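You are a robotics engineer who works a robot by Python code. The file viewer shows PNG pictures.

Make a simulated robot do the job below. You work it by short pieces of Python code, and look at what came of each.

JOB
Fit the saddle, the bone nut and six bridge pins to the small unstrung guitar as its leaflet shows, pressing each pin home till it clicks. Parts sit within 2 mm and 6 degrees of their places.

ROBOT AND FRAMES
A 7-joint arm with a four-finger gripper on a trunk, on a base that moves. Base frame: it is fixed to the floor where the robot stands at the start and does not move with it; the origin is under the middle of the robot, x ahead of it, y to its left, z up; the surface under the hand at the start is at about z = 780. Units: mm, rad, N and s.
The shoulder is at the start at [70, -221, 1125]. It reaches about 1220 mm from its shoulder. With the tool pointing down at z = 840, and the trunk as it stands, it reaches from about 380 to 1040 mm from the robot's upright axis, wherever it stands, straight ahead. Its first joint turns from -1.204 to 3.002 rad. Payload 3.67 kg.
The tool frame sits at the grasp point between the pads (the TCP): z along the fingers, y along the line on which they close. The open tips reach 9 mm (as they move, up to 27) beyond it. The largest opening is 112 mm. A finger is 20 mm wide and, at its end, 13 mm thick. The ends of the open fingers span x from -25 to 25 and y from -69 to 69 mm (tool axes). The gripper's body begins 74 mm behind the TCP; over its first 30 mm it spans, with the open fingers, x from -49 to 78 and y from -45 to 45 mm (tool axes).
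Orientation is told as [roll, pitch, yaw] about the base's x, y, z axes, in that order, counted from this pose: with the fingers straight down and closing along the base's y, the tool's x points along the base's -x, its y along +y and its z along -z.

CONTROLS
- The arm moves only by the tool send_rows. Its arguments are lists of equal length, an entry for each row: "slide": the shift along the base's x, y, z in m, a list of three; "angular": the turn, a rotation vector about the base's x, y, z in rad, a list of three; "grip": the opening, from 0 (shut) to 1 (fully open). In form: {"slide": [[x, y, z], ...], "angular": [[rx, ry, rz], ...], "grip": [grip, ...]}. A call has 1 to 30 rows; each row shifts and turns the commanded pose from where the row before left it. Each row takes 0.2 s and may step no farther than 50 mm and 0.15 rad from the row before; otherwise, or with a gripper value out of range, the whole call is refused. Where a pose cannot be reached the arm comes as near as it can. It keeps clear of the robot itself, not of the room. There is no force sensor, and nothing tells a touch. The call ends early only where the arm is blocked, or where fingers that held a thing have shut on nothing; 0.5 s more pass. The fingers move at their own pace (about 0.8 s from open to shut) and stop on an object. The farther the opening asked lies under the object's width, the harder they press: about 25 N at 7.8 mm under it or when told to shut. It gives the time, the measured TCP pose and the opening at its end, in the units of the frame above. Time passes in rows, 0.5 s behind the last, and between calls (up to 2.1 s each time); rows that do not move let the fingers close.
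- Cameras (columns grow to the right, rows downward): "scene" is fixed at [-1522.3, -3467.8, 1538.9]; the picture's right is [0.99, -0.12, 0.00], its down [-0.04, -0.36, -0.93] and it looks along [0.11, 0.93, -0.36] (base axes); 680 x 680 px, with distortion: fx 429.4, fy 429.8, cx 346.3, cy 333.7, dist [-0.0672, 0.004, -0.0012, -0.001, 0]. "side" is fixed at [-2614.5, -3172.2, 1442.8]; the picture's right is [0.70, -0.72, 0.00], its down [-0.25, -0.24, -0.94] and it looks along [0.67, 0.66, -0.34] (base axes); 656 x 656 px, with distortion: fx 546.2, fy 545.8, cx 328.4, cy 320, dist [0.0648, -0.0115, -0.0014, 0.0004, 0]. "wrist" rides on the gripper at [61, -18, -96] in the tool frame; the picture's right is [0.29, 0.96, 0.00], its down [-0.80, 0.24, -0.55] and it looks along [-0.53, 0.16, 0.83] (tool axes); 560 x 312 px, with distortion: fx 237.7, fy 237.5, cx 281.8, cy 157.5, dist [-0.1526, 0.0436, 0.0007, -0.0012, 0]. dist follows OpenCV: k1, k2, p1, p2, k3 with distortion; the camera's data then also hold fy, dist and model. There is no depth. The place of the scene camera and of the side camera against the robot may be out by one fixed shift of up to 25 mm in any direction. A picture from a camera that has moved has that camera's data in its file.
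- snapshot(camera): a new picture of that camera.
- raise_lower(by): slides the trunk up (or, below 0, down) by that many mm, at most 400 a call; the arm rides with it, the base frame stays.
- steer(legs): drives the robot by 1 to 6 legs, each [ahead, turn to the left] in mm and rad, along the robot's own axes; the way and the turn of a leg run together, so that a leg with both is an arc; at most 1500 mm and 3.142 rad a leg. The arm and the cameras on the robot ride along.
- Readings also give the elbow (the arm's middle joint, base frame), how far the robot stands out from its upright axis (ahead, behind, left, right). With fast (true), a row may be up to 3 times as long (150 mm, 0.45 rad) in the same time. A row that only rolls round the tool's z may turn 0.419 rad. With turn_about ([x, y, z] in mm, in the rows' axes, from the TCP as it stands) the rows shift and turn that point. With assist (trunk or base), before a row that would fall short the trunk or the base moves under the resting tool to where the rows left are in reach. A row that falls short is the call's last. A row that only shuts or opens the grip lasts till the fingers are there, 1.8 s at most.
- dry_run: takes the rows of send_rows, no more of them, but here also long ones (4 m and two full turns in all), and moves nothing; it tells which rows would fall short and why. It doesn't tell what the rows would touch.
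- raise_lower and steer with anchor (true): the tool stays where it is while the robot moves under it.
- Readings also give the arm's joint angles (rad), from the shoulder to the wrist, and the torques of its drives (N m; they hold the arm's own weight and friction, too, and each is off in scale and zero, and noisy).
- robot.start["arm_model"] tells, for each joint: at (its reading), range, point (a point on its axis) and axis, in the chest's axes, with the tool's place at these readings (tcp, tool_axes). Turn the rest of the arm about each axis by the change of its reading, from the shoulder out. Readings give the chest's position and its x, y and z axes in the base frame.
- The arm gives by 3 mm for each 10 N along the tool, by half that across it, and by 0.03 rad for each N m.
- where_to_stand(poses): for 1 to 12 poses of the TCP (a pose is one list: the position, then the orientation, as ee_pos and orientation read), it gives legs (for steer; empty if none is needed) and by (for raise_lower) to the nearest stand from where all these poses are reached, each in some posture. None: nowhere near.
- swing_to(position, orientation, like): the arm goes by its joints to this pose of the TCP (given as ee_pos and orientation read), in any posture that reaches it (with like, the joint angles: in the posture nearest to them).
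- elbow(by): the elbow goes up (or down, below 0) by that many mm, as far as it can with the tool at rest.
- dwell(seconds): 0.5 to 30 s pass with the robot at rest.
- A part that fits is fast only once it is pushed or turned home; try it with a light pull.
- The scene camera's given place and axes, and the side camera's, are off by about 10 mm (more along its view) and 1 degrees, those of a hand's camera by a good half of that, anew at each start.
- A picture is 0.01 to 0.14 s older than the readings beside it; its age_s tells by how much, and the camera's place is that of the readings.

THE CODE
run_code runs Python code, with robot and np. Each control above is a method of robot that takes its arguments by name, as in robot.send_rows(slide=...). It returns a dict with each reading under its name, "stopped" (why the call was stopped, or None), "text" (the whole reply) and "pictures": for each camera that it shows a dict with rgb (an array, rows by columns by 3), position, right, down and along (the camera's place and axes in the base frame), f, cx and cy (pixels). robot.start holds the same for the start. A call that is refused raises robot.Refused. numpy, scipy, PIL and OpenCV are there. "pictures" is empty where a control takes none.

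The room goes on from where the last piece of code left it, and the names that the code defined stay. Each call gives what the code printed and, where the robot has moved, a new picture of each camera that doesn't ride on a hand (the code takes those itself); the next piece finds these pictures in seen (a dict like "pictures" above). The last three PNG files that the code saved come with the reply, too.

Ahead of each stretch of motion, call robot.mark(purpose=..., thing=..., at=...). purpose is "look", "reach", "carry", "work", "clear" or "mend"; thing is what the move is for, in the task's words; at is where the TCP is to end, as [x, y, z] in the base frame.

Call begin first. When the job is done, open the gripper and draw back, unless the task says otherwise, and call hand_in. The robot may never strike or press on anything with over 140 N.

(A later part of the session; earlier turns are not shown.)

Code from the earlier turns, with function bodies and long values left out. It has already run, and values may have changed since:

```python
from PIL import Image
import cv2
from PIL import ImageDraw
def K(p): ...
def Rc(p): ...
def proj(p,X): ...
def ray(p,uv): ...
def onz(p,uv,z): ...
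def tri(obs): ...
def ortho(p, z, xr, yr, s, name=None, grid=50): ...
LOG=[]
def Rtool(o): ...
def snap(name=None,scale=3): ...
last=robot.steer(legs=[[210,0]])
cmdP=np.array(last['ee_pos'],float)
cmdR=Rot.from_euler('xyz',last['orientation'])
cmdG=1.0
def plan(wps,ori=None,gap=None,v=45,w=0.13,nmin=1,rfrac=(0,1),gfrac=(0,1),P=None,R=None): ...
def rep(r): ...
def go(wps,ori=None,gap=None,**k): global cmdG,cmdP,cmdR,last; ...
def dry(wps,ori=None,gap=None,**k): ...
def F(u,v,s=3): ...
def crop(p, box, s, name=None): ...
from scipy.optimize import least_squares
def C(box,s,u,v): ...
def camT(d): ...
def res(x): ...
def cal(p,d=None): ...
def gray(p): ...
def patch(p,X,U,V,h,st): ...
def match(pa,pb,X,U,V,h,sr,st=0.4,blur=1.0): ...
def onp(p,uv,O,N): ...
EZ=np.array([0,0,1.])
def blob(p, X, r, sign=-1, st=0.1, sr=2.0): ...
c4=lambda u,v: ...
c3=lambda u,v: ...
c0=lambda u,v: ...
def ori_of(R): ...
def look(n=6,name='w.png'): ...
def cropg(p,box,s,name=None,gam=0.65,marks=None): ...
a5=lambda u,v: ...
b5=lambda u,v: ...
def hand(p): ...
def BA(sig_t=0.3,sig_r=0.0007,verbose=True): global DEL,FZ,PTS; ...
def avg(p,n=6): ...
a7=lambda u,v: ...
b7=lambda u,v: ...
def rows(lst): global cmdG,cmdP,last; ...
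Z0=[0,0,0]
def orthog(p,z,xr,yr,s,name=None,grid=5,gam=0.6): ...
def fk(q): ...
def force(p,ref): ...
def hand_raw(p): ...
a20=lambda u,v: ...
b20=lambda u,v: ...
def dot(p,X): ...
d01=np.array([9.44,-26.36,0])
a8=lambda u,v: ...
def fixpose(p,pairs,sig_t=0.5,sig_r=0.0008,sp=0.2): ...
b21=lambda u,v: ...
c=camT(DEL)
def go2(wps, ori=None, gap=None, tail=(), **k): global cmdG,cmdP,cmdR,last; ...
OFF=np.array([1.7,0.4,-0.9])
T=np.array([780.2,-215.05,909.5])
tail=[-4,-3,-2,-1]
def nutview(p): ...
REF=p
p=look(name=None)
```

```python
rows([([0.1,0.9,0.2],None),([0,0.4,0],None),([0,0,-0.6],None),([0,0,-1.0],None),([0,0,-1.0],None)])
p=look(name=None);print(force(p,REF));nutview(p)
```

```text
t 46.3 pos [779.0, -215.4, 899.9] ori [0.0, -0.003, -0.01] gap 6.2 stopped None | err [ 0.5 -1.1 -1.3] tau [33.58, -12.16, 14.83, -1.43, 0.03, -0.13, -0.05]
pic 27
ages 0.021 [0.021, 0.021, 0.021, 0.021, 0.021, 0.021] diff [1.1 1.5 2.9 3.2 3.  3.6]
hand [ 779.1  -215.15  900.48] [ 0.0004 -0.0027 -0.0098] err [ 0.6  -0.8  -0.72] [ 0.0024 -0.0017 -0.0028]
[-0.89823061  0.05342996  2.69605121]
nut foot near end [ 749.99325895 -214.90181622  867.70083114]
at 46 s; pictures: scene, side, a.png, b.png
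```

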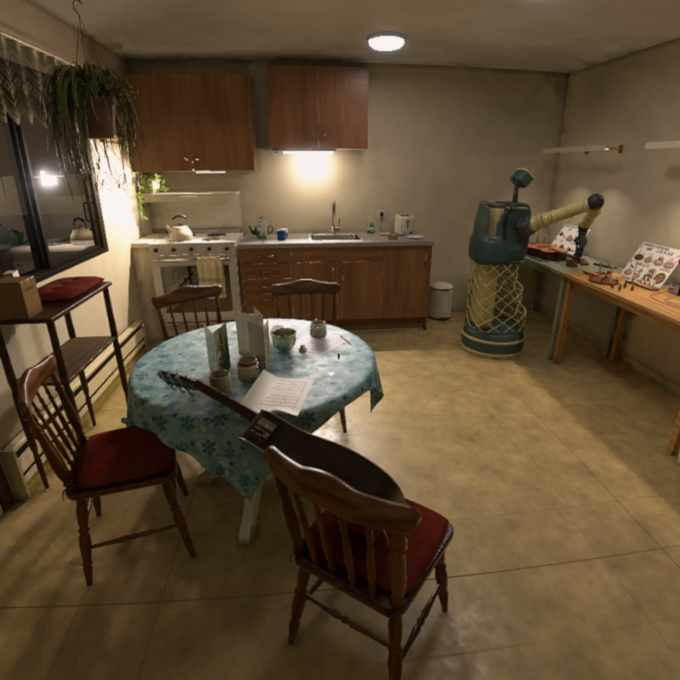

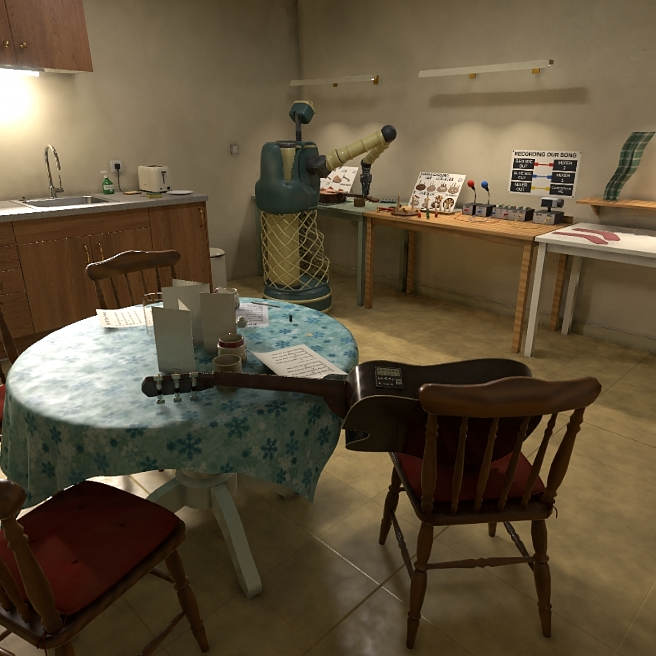

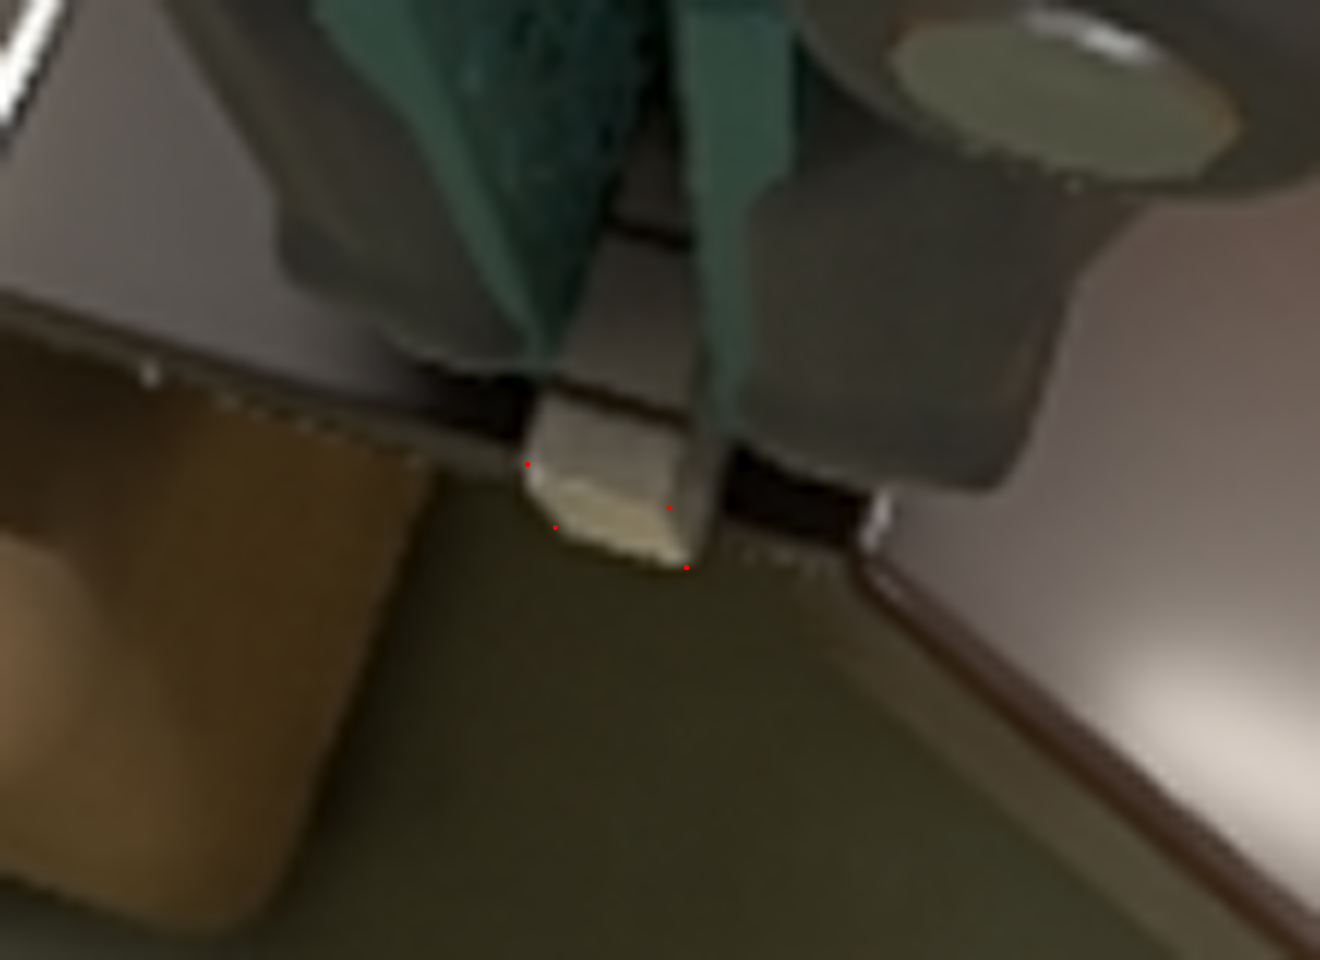

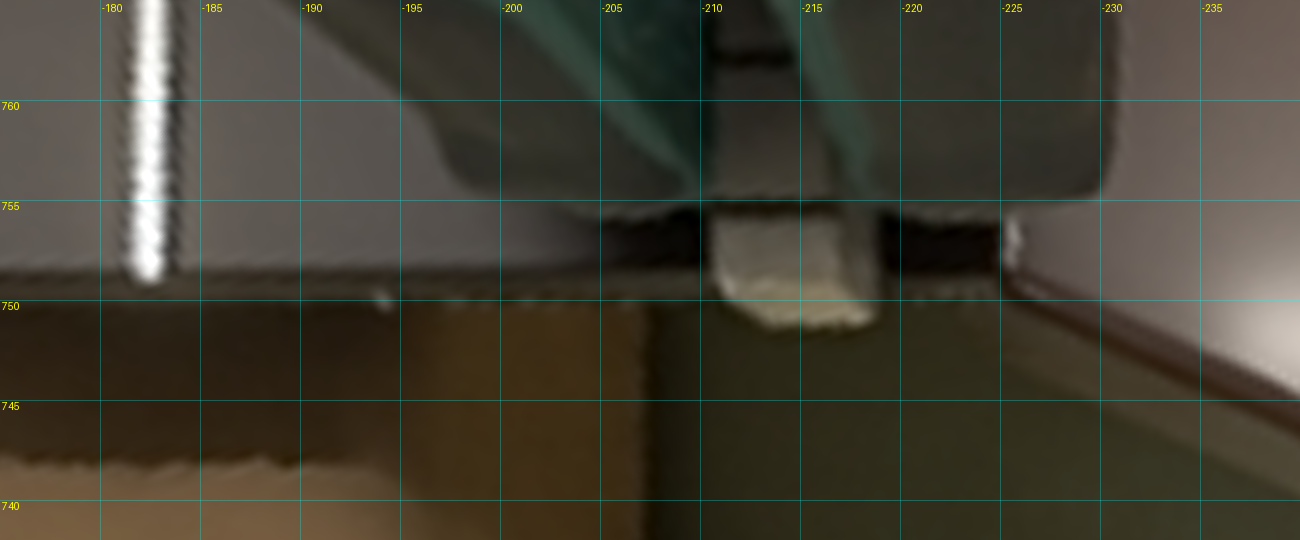

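```python
robot.mark(purpose="work",thing="bone nut",at=[780.5,-215,900])
rows([([0.7,0,0],None),([0.2,0,0],None),([0,0,-1],None),([0,0,-1.5],None),([0,0,-1.5],None)])
p=look(name=None);print(force(p,REF));nutview(p)
```

```text
t 47.5 pos [782.5, -214.9, 900.3] ori [0.003, -0.002, -0.009] gap 6.2 stopped None | err [ 3.1 -0.6  3.1] tau [30.19, -11.82, 11.74, -2.25, -0.31, 0.4, -0.16]
pic 28
ages 0.024 [0.024, 0.024, 0.024, 0.024, 0.024, 0.024] diff [1.3 2.4 1.1 1.1 1.6 1.1]
hand [ 781.64 -215.08  900.54] [ 0.0024 -0.0022 -0.009 ] err [ 2.24 -0.73  3.34] [ 0.0044 -0.0012 -0.002 ]
[-4.01197572 -0.59529699 11.46300154]
nut foot near end [ 752.51429375 -214.79197301  867.77278805]
at 48 s; pictures: scene, side, a.png, b.png
```

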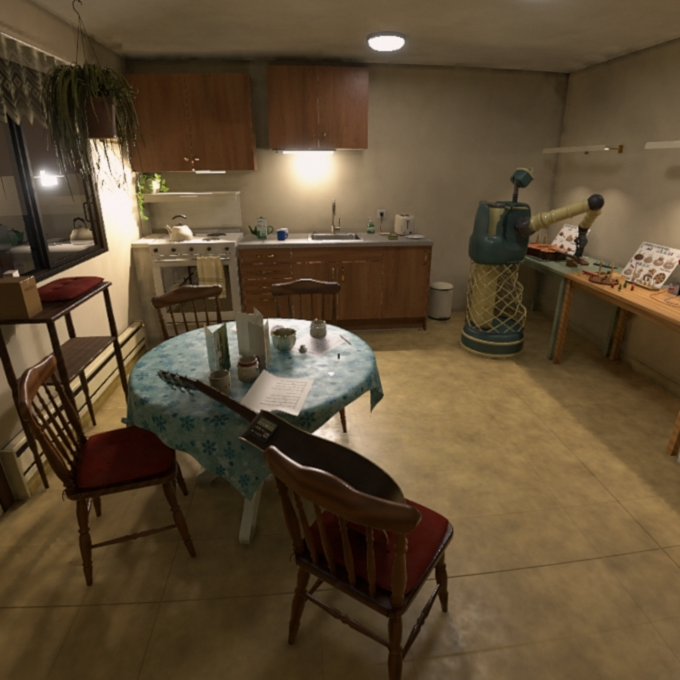

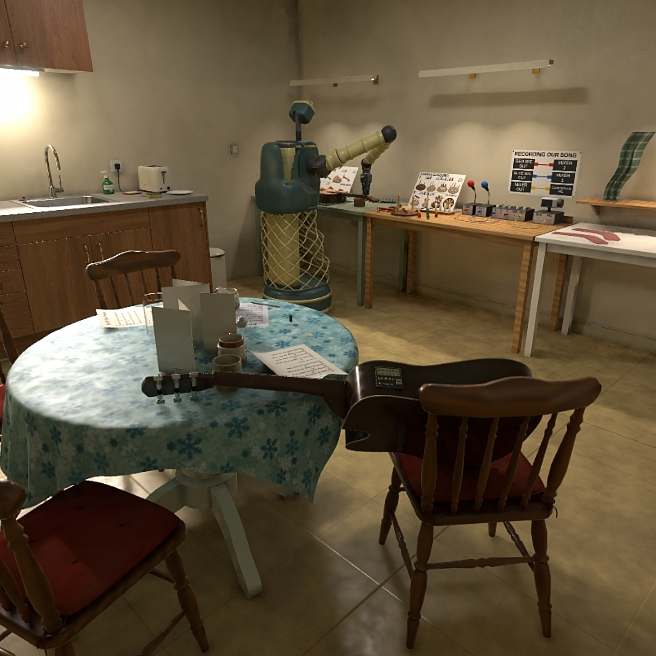

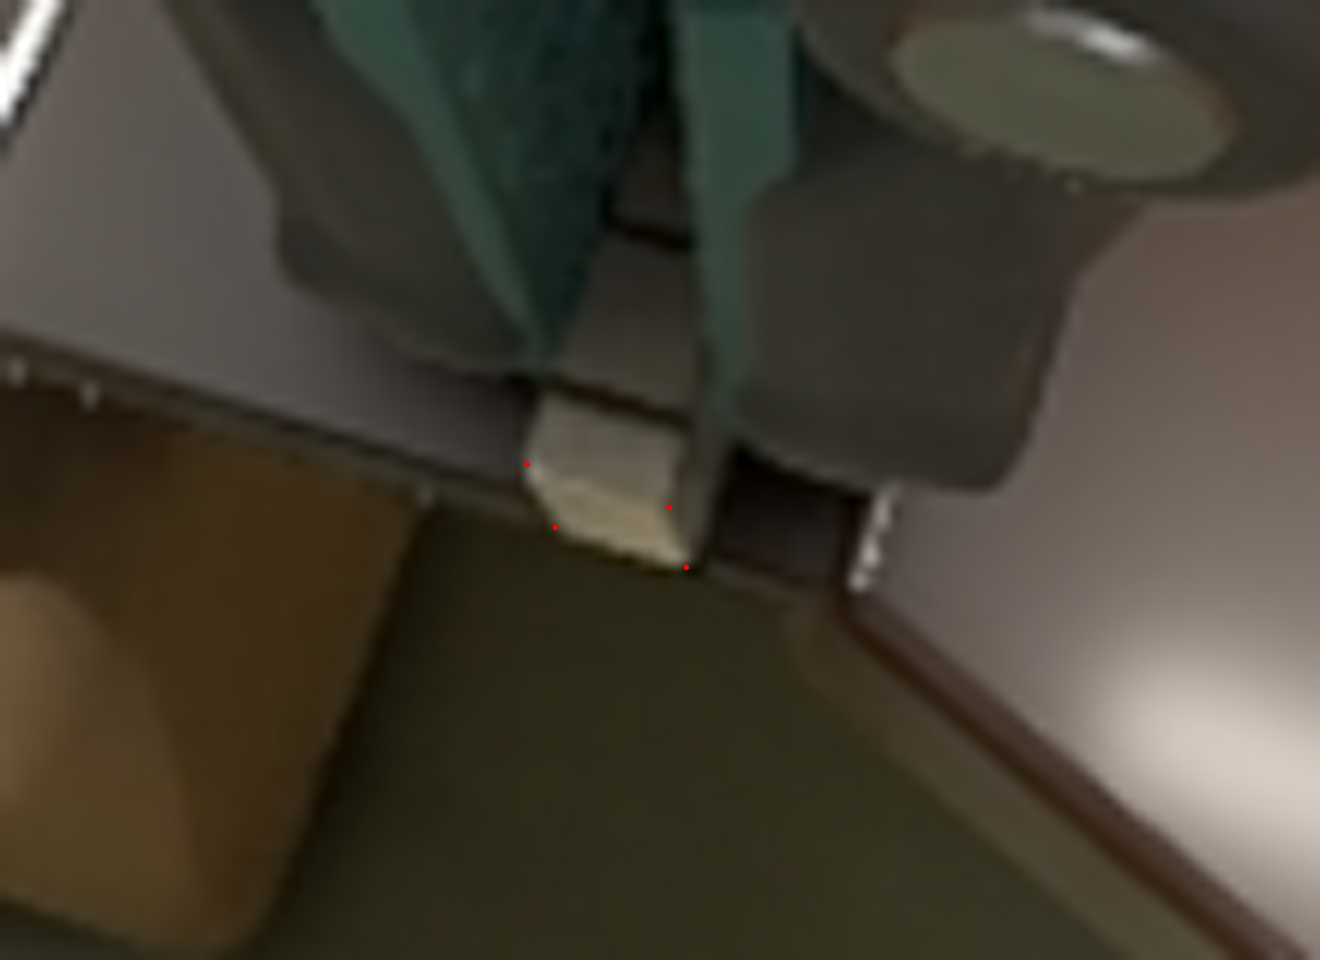

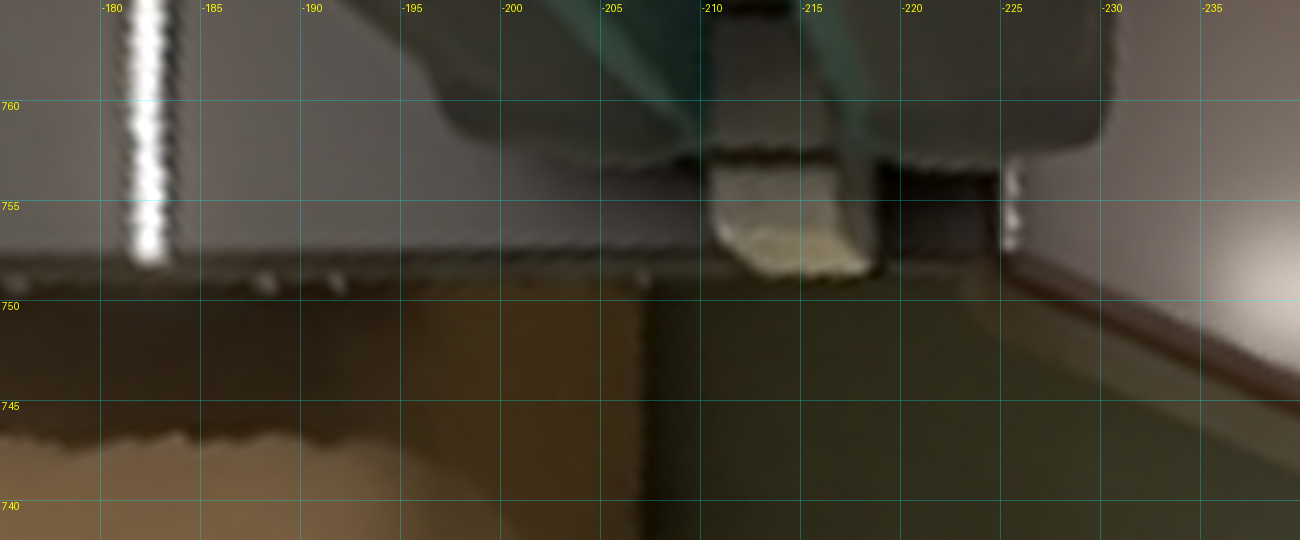

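```python
robot.mark(purpose="clear",thing="bone nut",at=[783,-215,932])
rows([([0,0,2.5],None),([0,0,1.5],18),(Z0,18),([0,0,4],None),([0,0,11],None),([2,0,15],None)])
p=look(name=None)
cropg(p,(195,140,345,290),7,'a.png',gam=0.8)
orthog(p,873.3,(740,805),(-240,-190),14,'b.png',grid=5,gam=0.8)
print(cal(p)['position'])
obs=[(111.8,8.74,1,C((110,80),12,185,1130)),(111.8,8.74,-1,C((370,140),10,470,1183)),(6.2,25.9,1,C((205,195),12,285,280)),(6.2,25.9,-1,C((205,195),12,1000,487))]
s=least_squares(lambda x:np.concatenate([proj(c,[x[0],sg*(g/2+x[1]),z+x[2]])-uv for g,z,sg,uv in obs]),[25,13,0]);print('outer corner',s.x,s.fun)
# side-on rectification of a pin
def side(p,X,s=25,w=8,zr=(790,818)):
    q=cal(p);d=X-q['position'];d[2]=0;d/=np.linalg.norm(d);U=np.cross(d,EZ)
    g=np.arange(-w,w,1/s);z=np.arange(zr[1],zr[0],-1/s)
    G=X*[1,1,0]+g[None,:,None]*U+z[:,None,None]*EZ;uv=proj(q,G).astype(np.float32)
    I=Image.fromarray((255*(cv2.remap(p['rgb'],uv[...,0],uv[...,1],cv2.INTER_CUBIC)/255.)**.7).astype(np.uint8));D=ImageDraw.Draw(I,'RGBA')
    for zz in range(int(zr[0]),int(zr[1]),2): v=(zr[1]-zz)*s;D.line([0,v,I.width,v],fill=(0,255,255,60));D.text((1,v),str(zz))
    return np.array(I)
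Image.fromarray(np.hstack([side(LOG[23],PTS['q0']+k*d01) for k in(1,2)]+[side(LOG[8],PTS['q0']+2*d01)])).save('c.png')
```

```text
t 49.2 pos [782.5, -214.5, 930.2] ori [0.004, -0.002, -0.011] gap 18.3 stopped None | err [ 1.1 -0.2 -1. ] tau [34.32, -11.3, 15.38, -2.35, 0.63, -0.17, -0.13]
pic 29
ages 0.046 [0.046, 0.046, 0.046, 0.046, 0.046, 0.046] diff [2.6 1.2 1.1 2.4 3.2 4. ]
hand [ 781.94 -215.05  930.68] [ 0.0043 -0.0025 -0.0108] err [ 0.54 -0.7  -0.52] [ 0.0063 -0.0015 -0.0038]
[ 727.74116937 -234.32294643 1022.44887746]
outer corner [25.04161316 12.22590996 -4.35403625] [-0.02221478  0.29661994  0.39539135  0.05365841  0.49266654  0.35224231  0.2420072  -0.3906232 ]
at 49 s; pictures: scene, side, a.png, b.png, c.png
```

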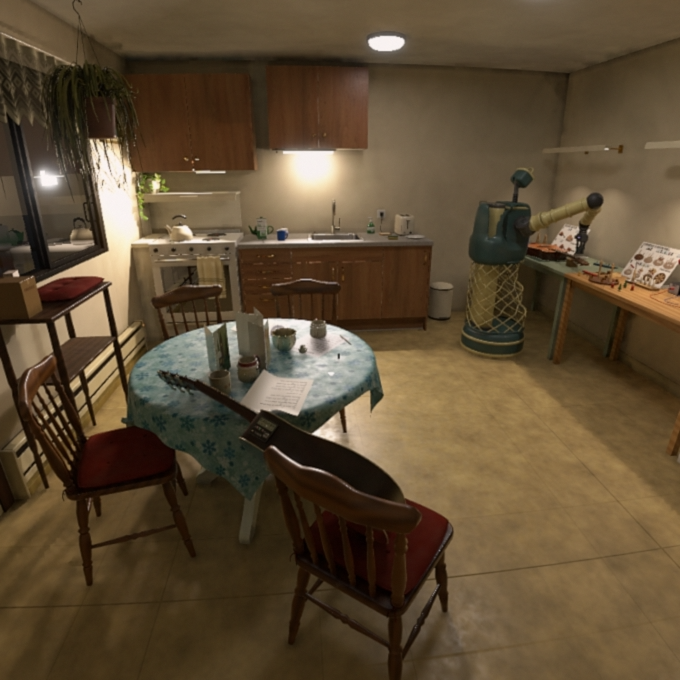

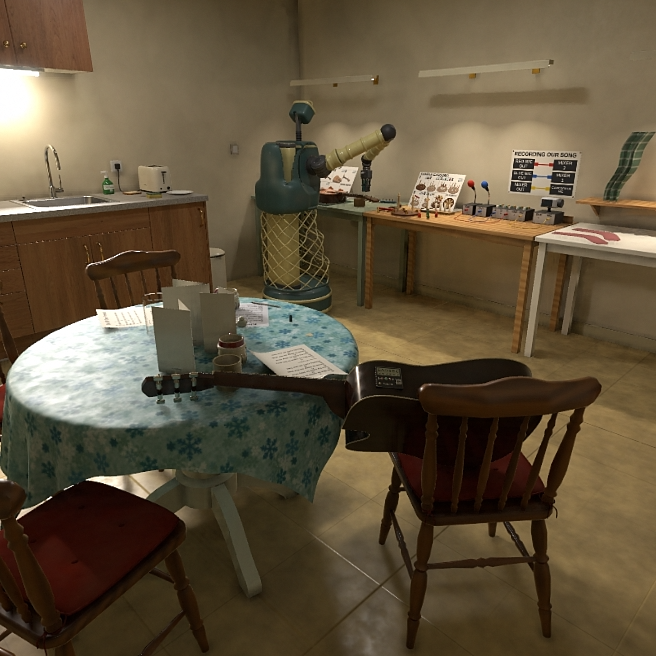

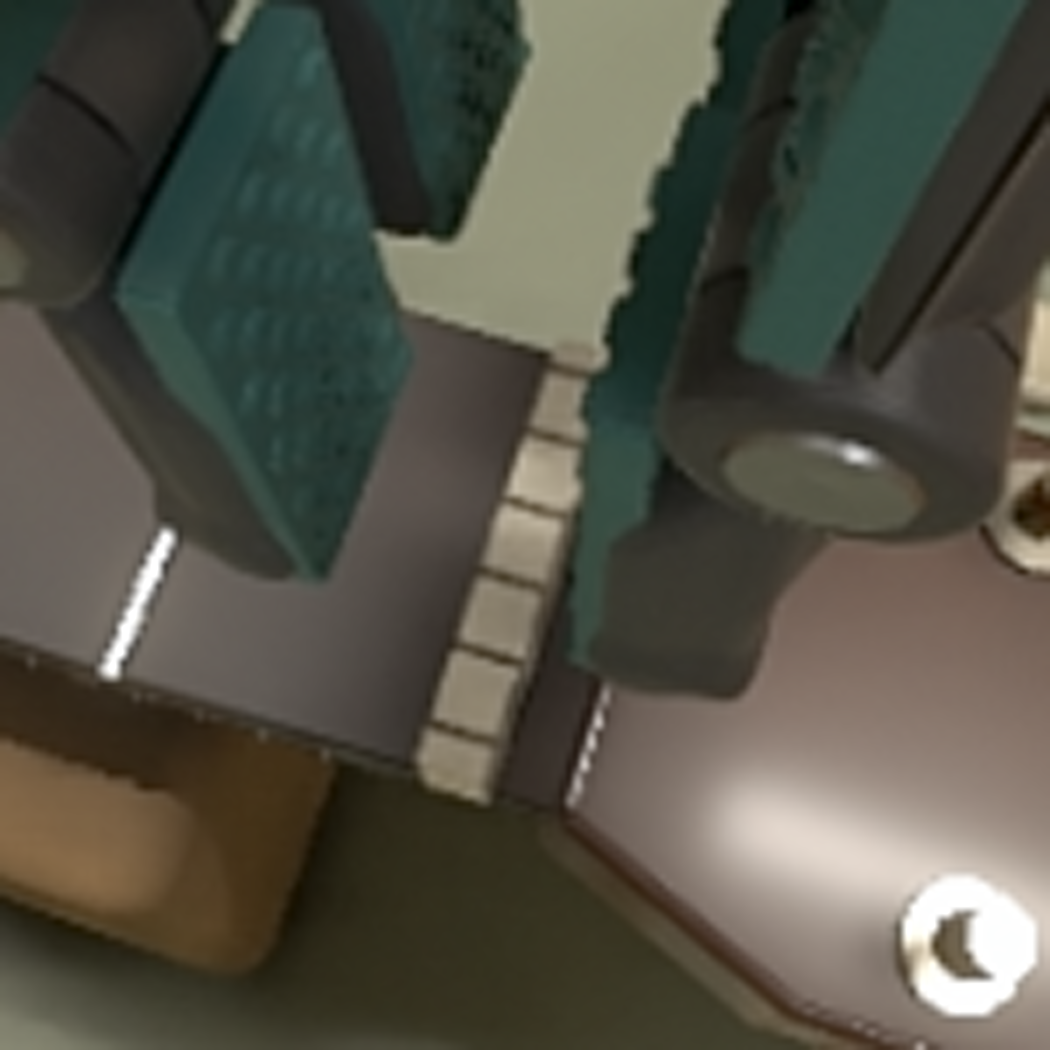

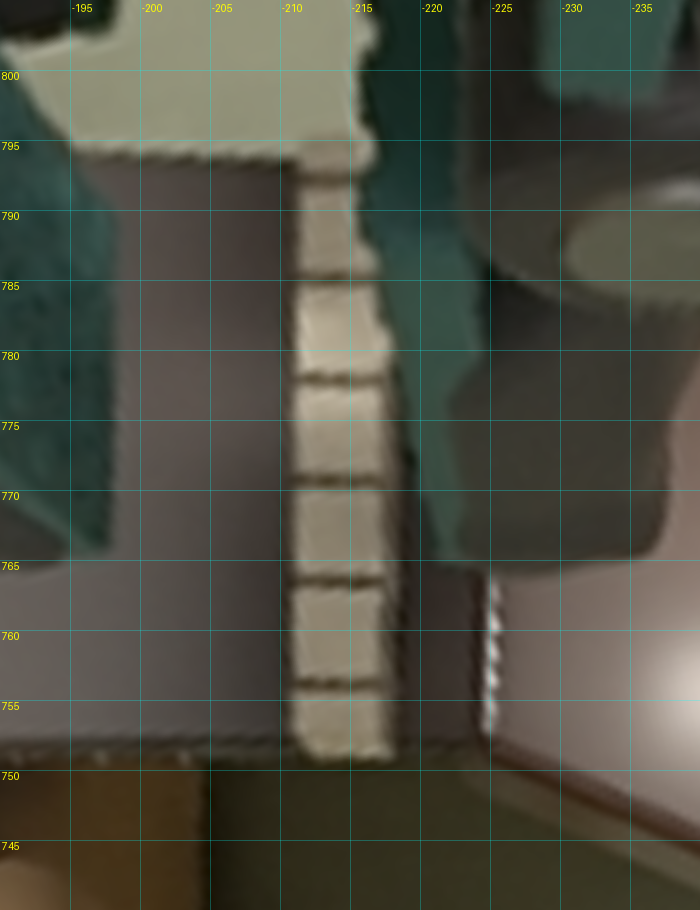

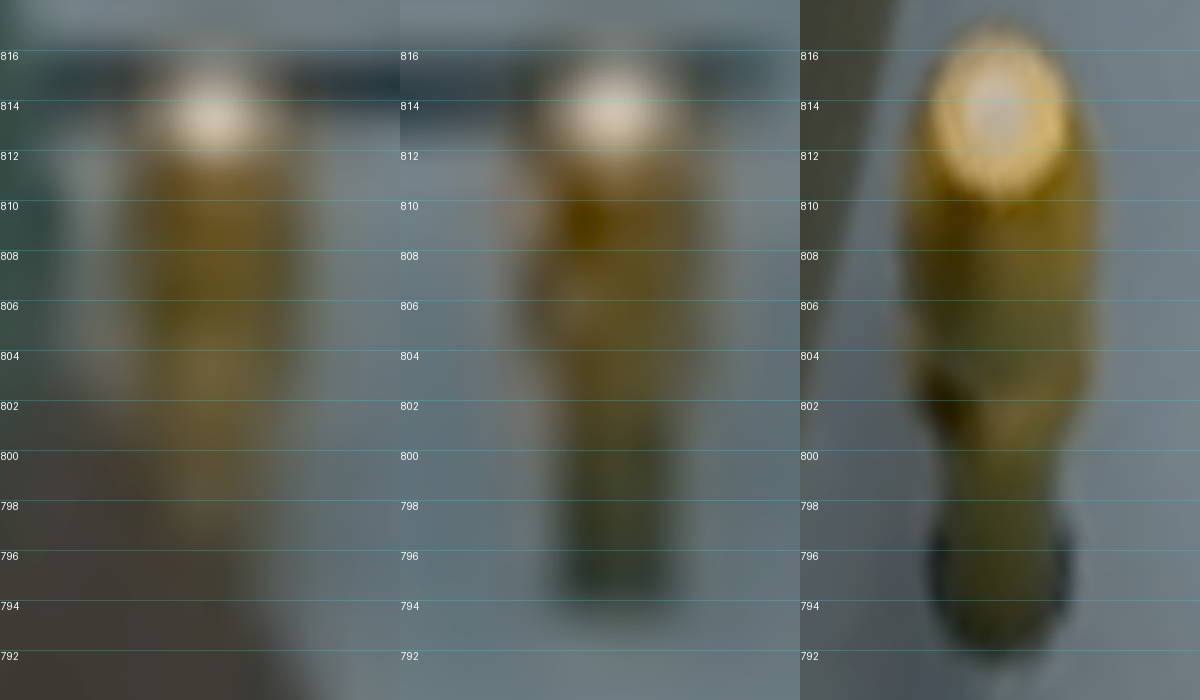

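```python
ZP=813.5
def pintop(p,X,sr=3.0): return blob(p,X,2.8,1,sr=sr)
PIN={}
for k,i in ((0,7),(1,7),(2,9),(3,20),(4,20),(5,20)):
    X=PTS['q0']+k*d01;X[2]=ZP
    PIN[k]=onz(cal(LOG[i]),pintop(LOG[i],X),ZP);print(k,PIN[k])
HOLE=[np.array([747.27+11.51*k,322.95-0.11*k,873.95]) for k in range(6)]
GX=19.0;YAWP=-0.3
HD=np.array([np.cos(YAWP),np.sin(YAWP),0])
OFFT=np.array([1.9,0.0,-0.8])
k=5
T=PIN[k]+GX*HD+[0,0,33]
robot.mark(purpose="reach",thing="bridge pin",at=(T-[0,0,12]).round().tolist())
tail=[-6,-4,-2]
W=[[850,-220,950],T-OFFT+[-45,3,70],T-OFFT+[0,0,12]]
dry(W,[-0.002,0,YAWP])
go2(W,[-0.002,0,YAWP],tail=tail)
p=look(name=None)
def pinview(p,k,name='a.png'):
    uv=pintop(p,PIN[k]);X=onz(cal(p),uv,ZP);t,R=hand(p);L=R.T@(X-t);print('pin top seen',np.round(X,2),'in tool',np.round(L,2))
    cropg(p,(205,170,325,280),10,name,gam=0.8,marks=[uv,proj(c,[GX,0,L[2]])]);return L
L=pinview(p,k)
```

```text
0 [1047.34013101 -111.34481732  813.5       ]
1 [1056.78013101 -137.70481732  813.5       ]
2 [1066.32013101 -163.96481732  813.5       ]
3 [1075.56013101 -190.12481732  813.5       ]
4 [1084.90013101 -216.68481732  813.5       ]
5 [1094.44013101 -243.14481732  813.5       ]
11 every row is in reach
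t 52.5 pos [1113.9, -249.9, 847.2] ori [-0.003, -0.002, -0.298] gap 18.3 stopped None | err [ 3.2 -1.1 -0.1] tau [54.96, -3.46, 15.27, -5.33, 0.54, -0.18, -0.03]
pic 30
ages 0.023 [0.023, 0.023, 0.023, 0.023, 0.023, 0.023] diff [1.1 1.2 1.2 1.1 1.6 1.2]
hand [1113.54 -249.64  847.4 ] [-0.0018 -0.0011 -0.2983] err [ 2.85 -0.88  0.1 ] [ 0.0002 -0.0011  0.0017]
pin top seen [1097.38 -243.4   813.5 ] in tool [17.32  1.27 33.88]
at 52 s; pictures: scene, side, a.png
```

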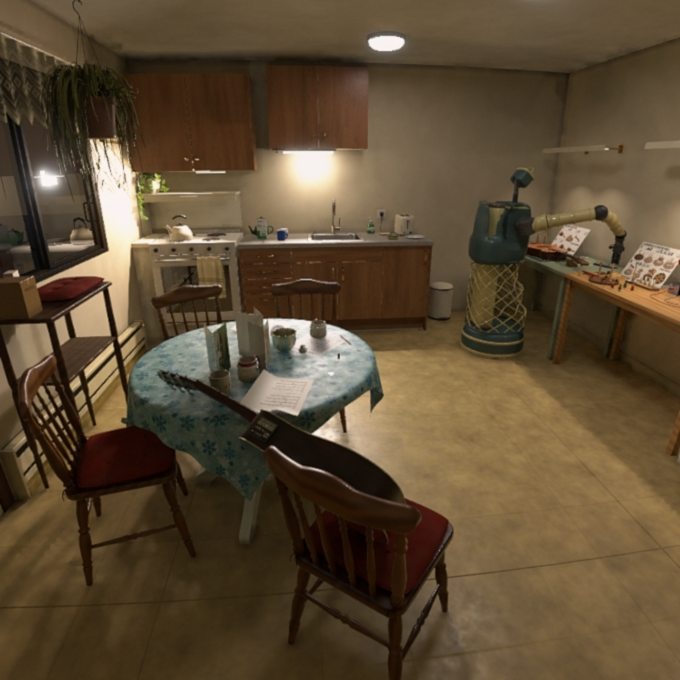

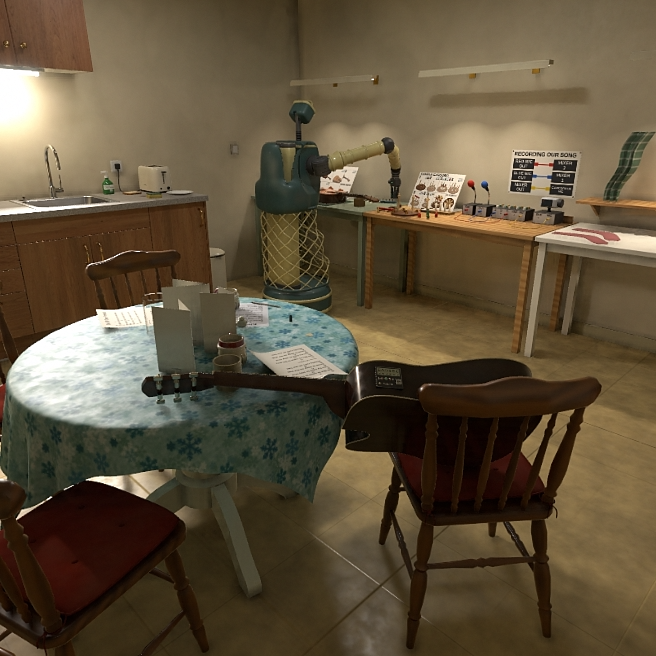

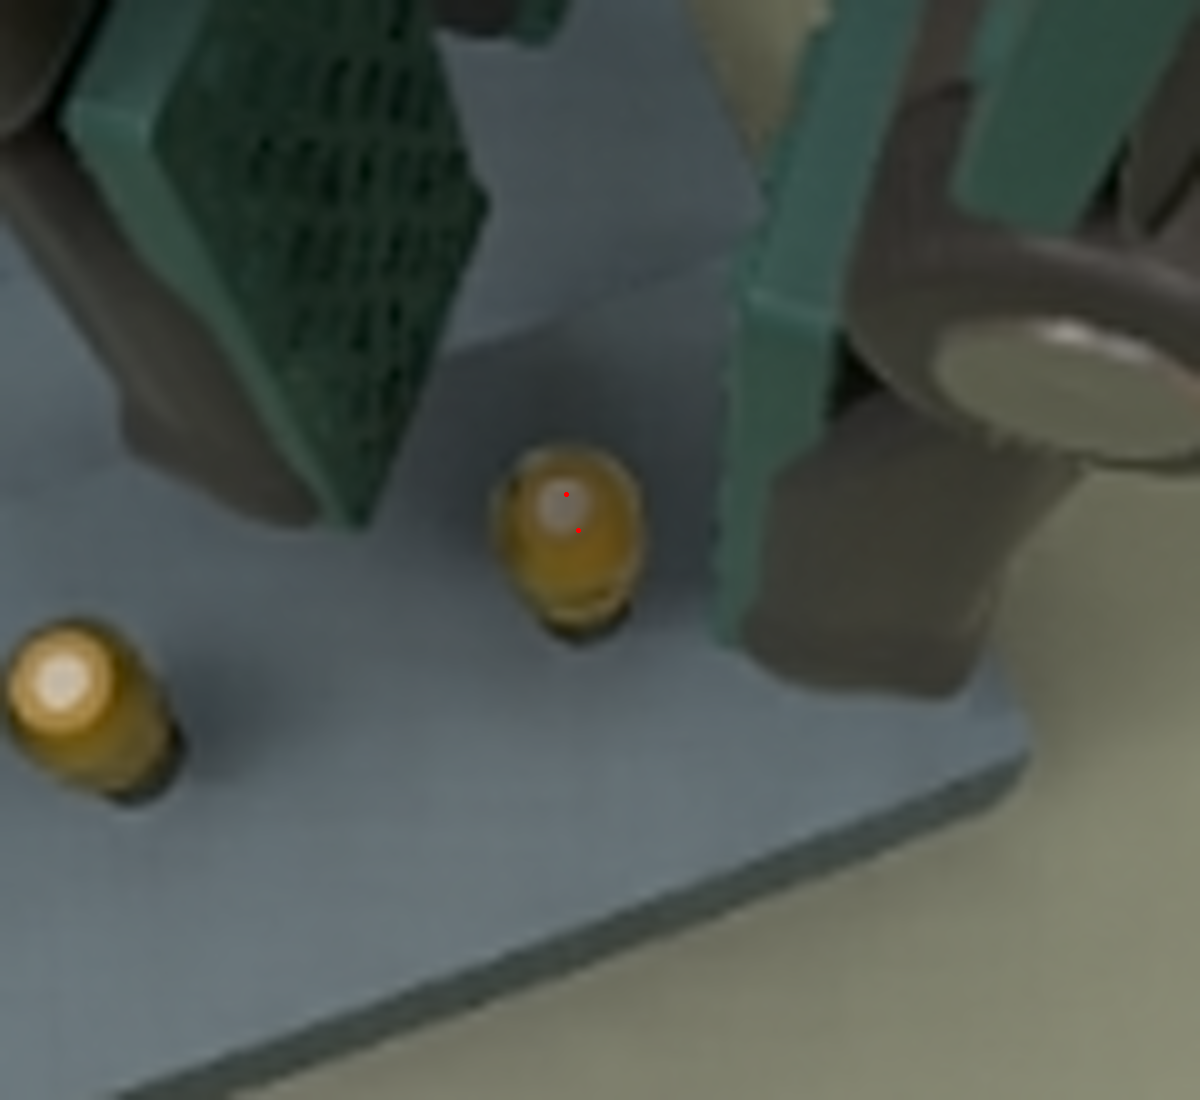

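```python
def pintop(p,X,sr=4.0):
    q=dict(p);a=p['rgbf'];q['gray']=(a[...,2]-0.35*np.abs(a[...,0]-1.15*a[...,2])).astype(np.float32);return blob(q,X,1.45,1,sr=sr)
L=pinview(p,5)
for kk in(4,5): print(kk,onz(cal(p),pintop(p,PIN[kk]),ZP))
for i in (20,21,22): print(i,[np.round(onz(cal(LOG[i]),pintop(LOG[i],PIN[kk]),ZP),2) for kk in(3,4,5)])
print(tri([(cal(LOG[i]),pintop(LOG[i],PIN[5])) for i in (22,30)]),tri([(cal(LOG[i]),pintop(LOG[i],PIN[4])) for i in (22,30)]))
crop(p,(0,0,560,312),3,'w.png')
```

```text
pin top seen [1096.68 -243.21  813.5 ] in tool [18.05  1.25 33.88]
4 [1086.93513101 -216.84981732  813.5       ]
5 [1096.67513101 -243.20981732  813.5       ]
20 [array([1075.4 , -190.19,  813.5 ]), array([1084.44, -215.75,  813.5 ]), array([1094.18, -242.21,  813.5 ])]
21 [array([1075.2 , -190.19,  813.5 ]), array([1084.04, -215.85,  813.5 ]), array([1094.38, -242.51,  813.5 ])]
22 [array([1076.7 , -190.39,  813.5 ]), array([1085.54, -215.75,  813.5 ]), array([1095.98, -242.21,  813.5 ])]
(array([1096.42235751, -243.00007338,  812.7886893 ]), [array([0.61, 0.86]), array([ 0.31, -0.85])]) (array([1086.25382741, -216.37335387,  813.01830304]), [array([1.22, 1.84]), array([ 0.8 , -1.48])])
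at 52 s; pictures: a.png, w.png
```

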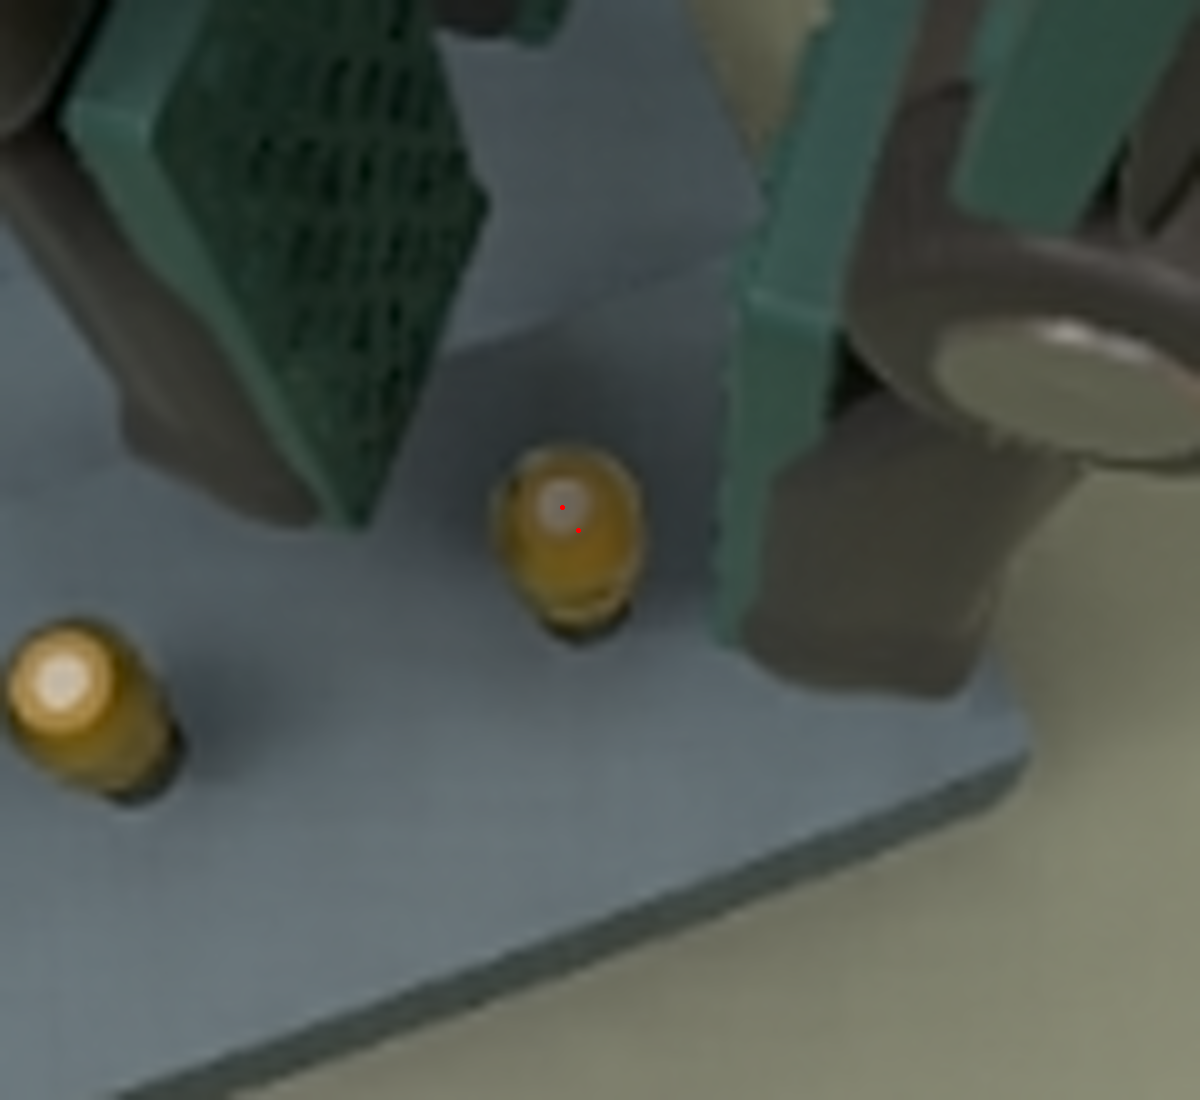

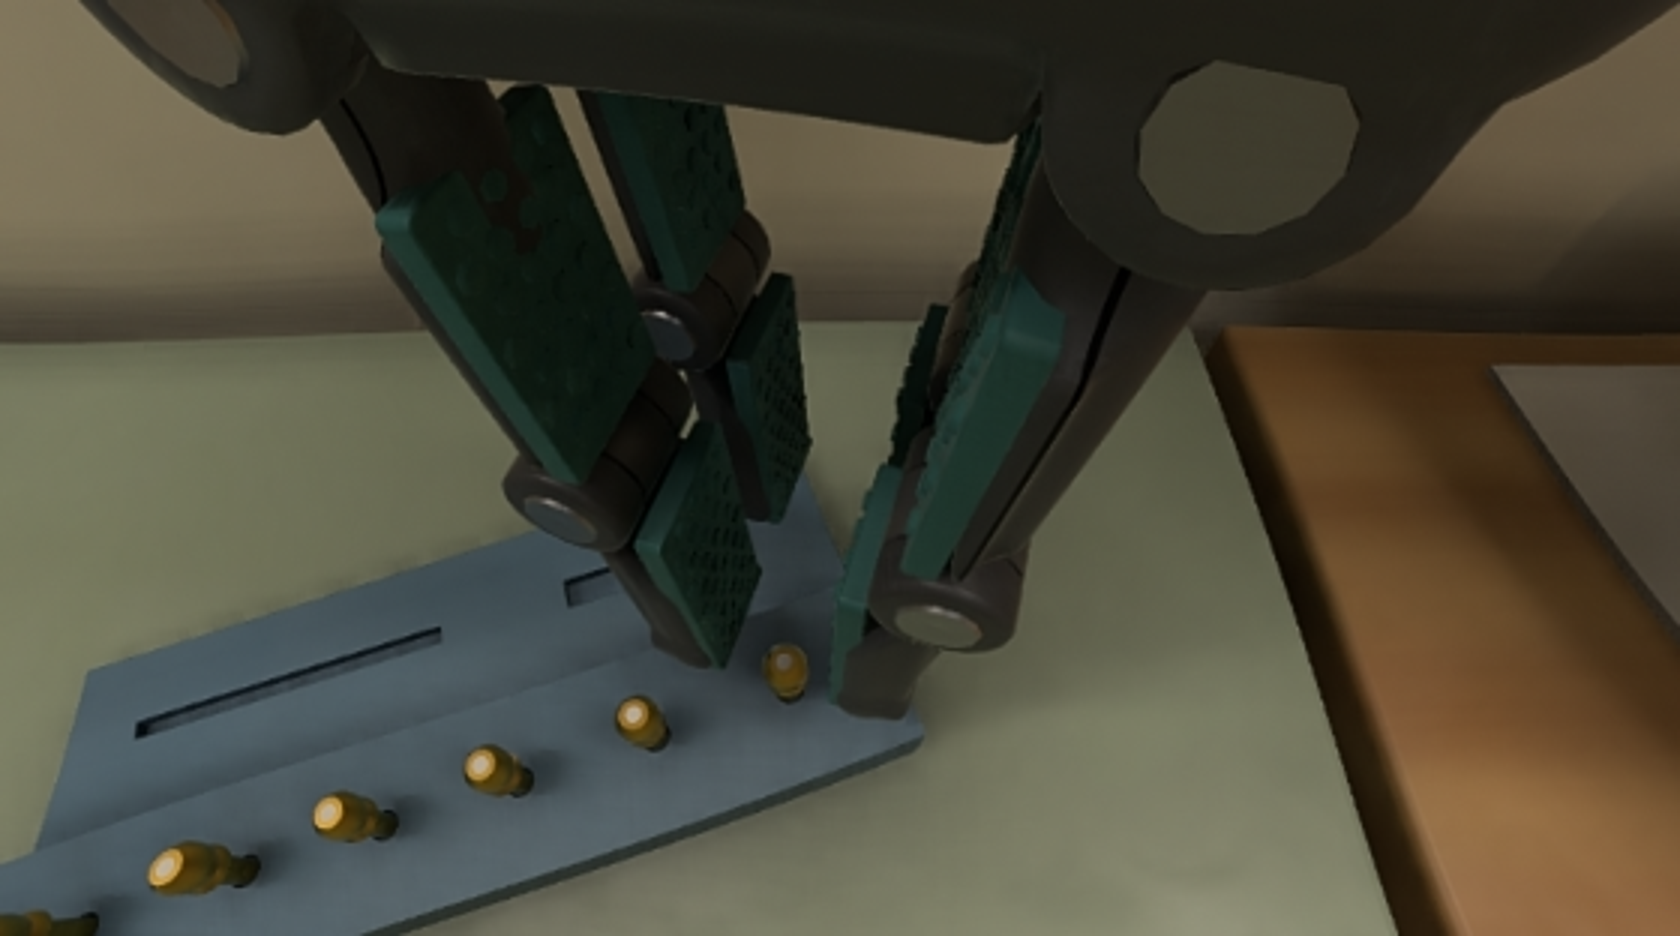

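```python
PIN={k:np.array([1047.4,-111.38,ZP])+k*np.array([9.40,-26.3,0]) for k in range(6)}
def traypose(p,ks):
    pr=[]
    for kk in ks:
        uv=proj(cal(p),PIN[kk])
        if 8<uv[0]<550 and 8<uv[1]<303: pr.append((PIN[kk],pintop(p,PIN[kk])))
    return fixpose(p,pr,sig_t=0.8,sig_r=0.002)
t,R=traypose(p,range(6))
Image.fromarray(np.hstack([side(p,PIN[kk]) for kk in(1,2,3)])).save('c.png')
L=pinview(p,5)
GZ=20.7
d=R@(L-[GX,0,GZ]);print(d)
e=t-cmdP; print('err now',e)
```

```text
fixed hand [1111.68 -249.27  846.34] err [ 0.98 -0.51 -0.96] res px [-0.27  0.32  0.52 -0.19 -0.02  0.07  0.06 -0.03 -0.23 -0.3 ]
pin top seen [1094.54 -242.75  813.5 ] in tool [18.34  1.15 32.82]
[  0.97744757   0.87501124 -12.12095446]
err now [ 0.98471677 -0.51377733 -0.96090303]
at 52 s; pictures: c.png, a.png
```

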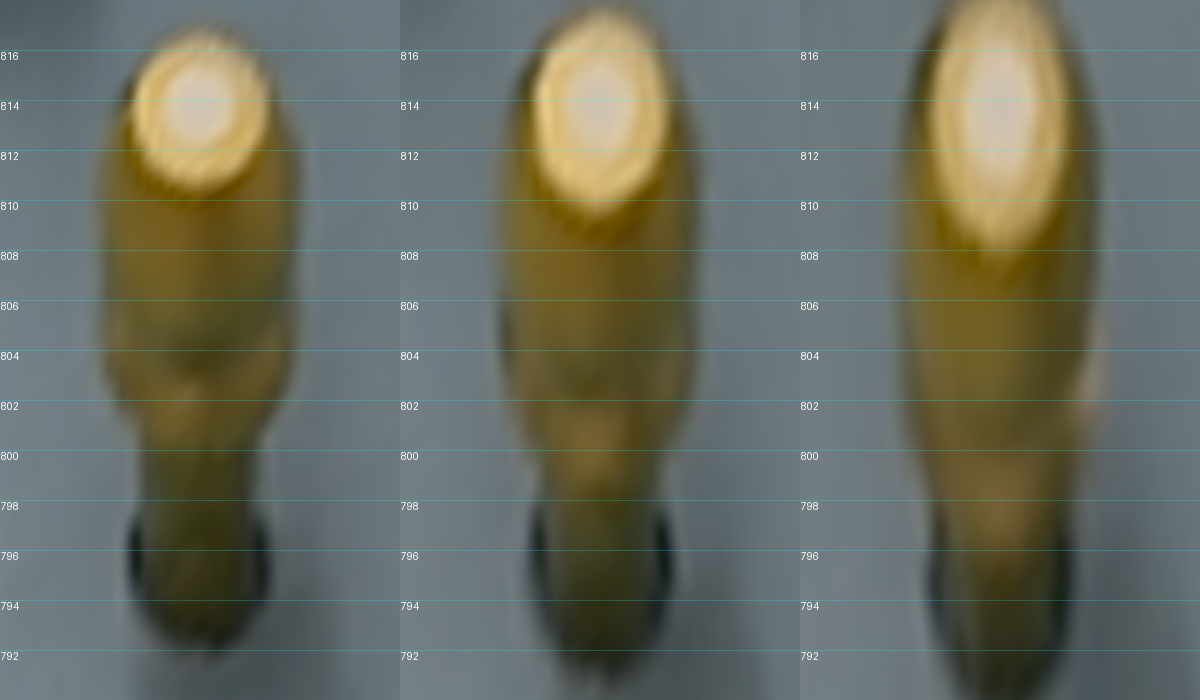

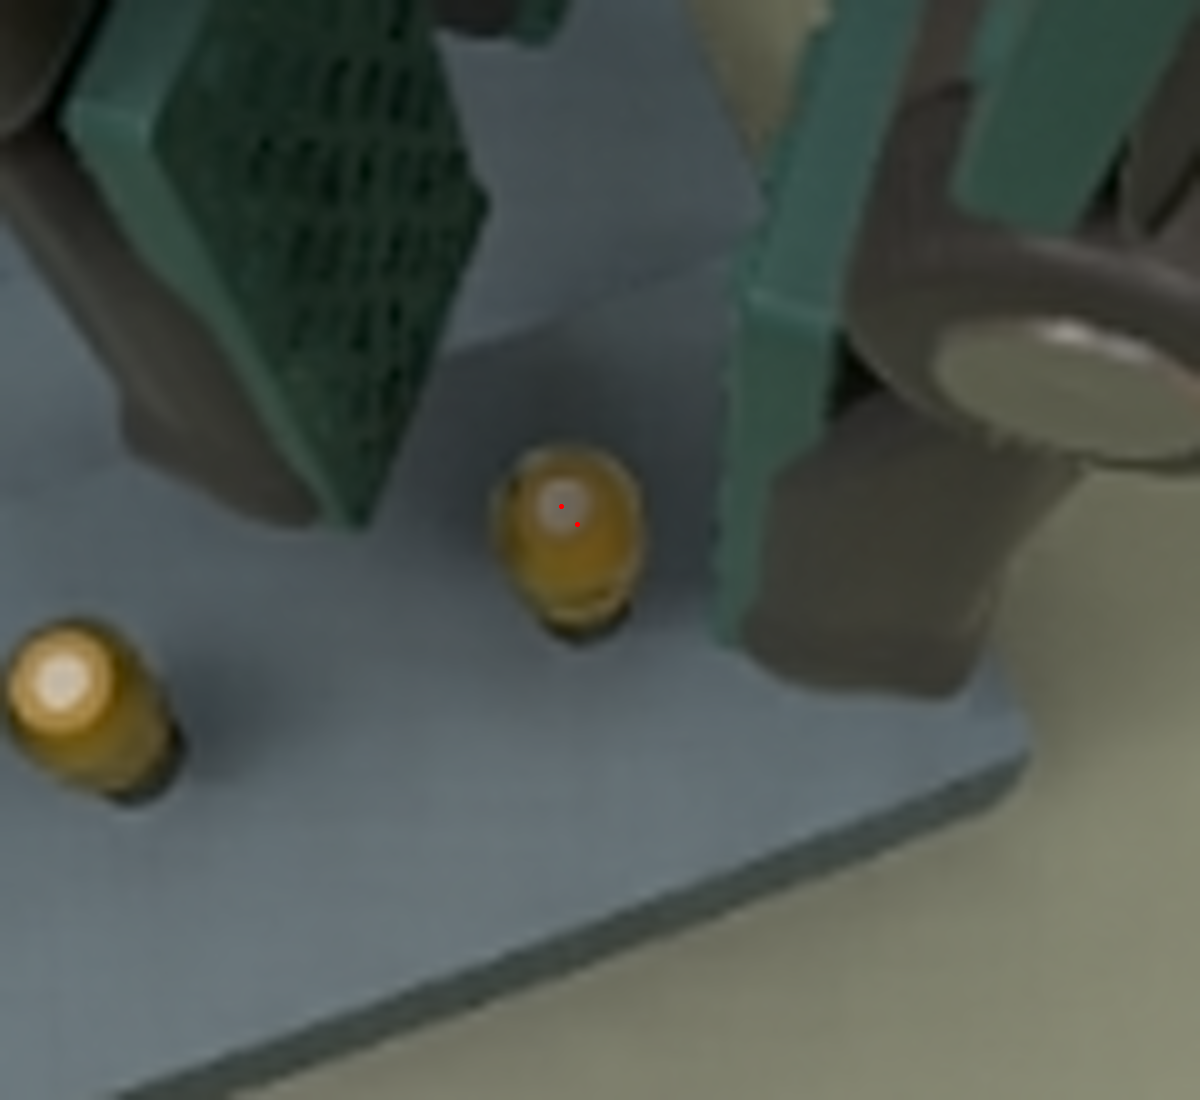

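```python
rows([([0.5,0.5,-3],None),([0.2,0.25,-4.5],None),([0,0,-3.2],None),([0,0,-1.5],None)])
p=look(name=None);t,R=traypose(p,range(6));L=pinview(p,5)
print(R@(L-[GX,0,GZ]))
```

```text
t 53.6 pos [1112.6, -249.3, 835.2] ori [-0.003, -0.002, -0.298] gap 18.3 stopped None | err [ 1.2 -1.3  0.1] tau [55.21, -3.17, 15.39, -4.79, 0.44, -0.07, 0.05]
pic 31
ages 0.027 [0.027, 0.027, 0.027, 0.027, 0.027, 0.027] diff [1.9 2.5 1.1 1.1 1.4 1.1]
hand [1112.37 -248.82  834.6 ] [-0.0028 -0.0023 -0.2974] err [ 0.98 -0.81 -0.5 ] [-0.0008 -0.0023  0.0026]
fixed hand [1111.58 -248.68  834.48] err [ 0.19 -0.67 -0.62] res px [-0.13  0.23  0.35 -0.08  0.04  0.05 -0.04 -0.02 -0.16 -0.25]
pin top seen [1094.54 -242.75  813.5 ] in tool [18.08  0.61 20.95]
[ 1.06548113  0.3091225  -0.25074709]
at 54 s; pictures: scene, side, a.png
```

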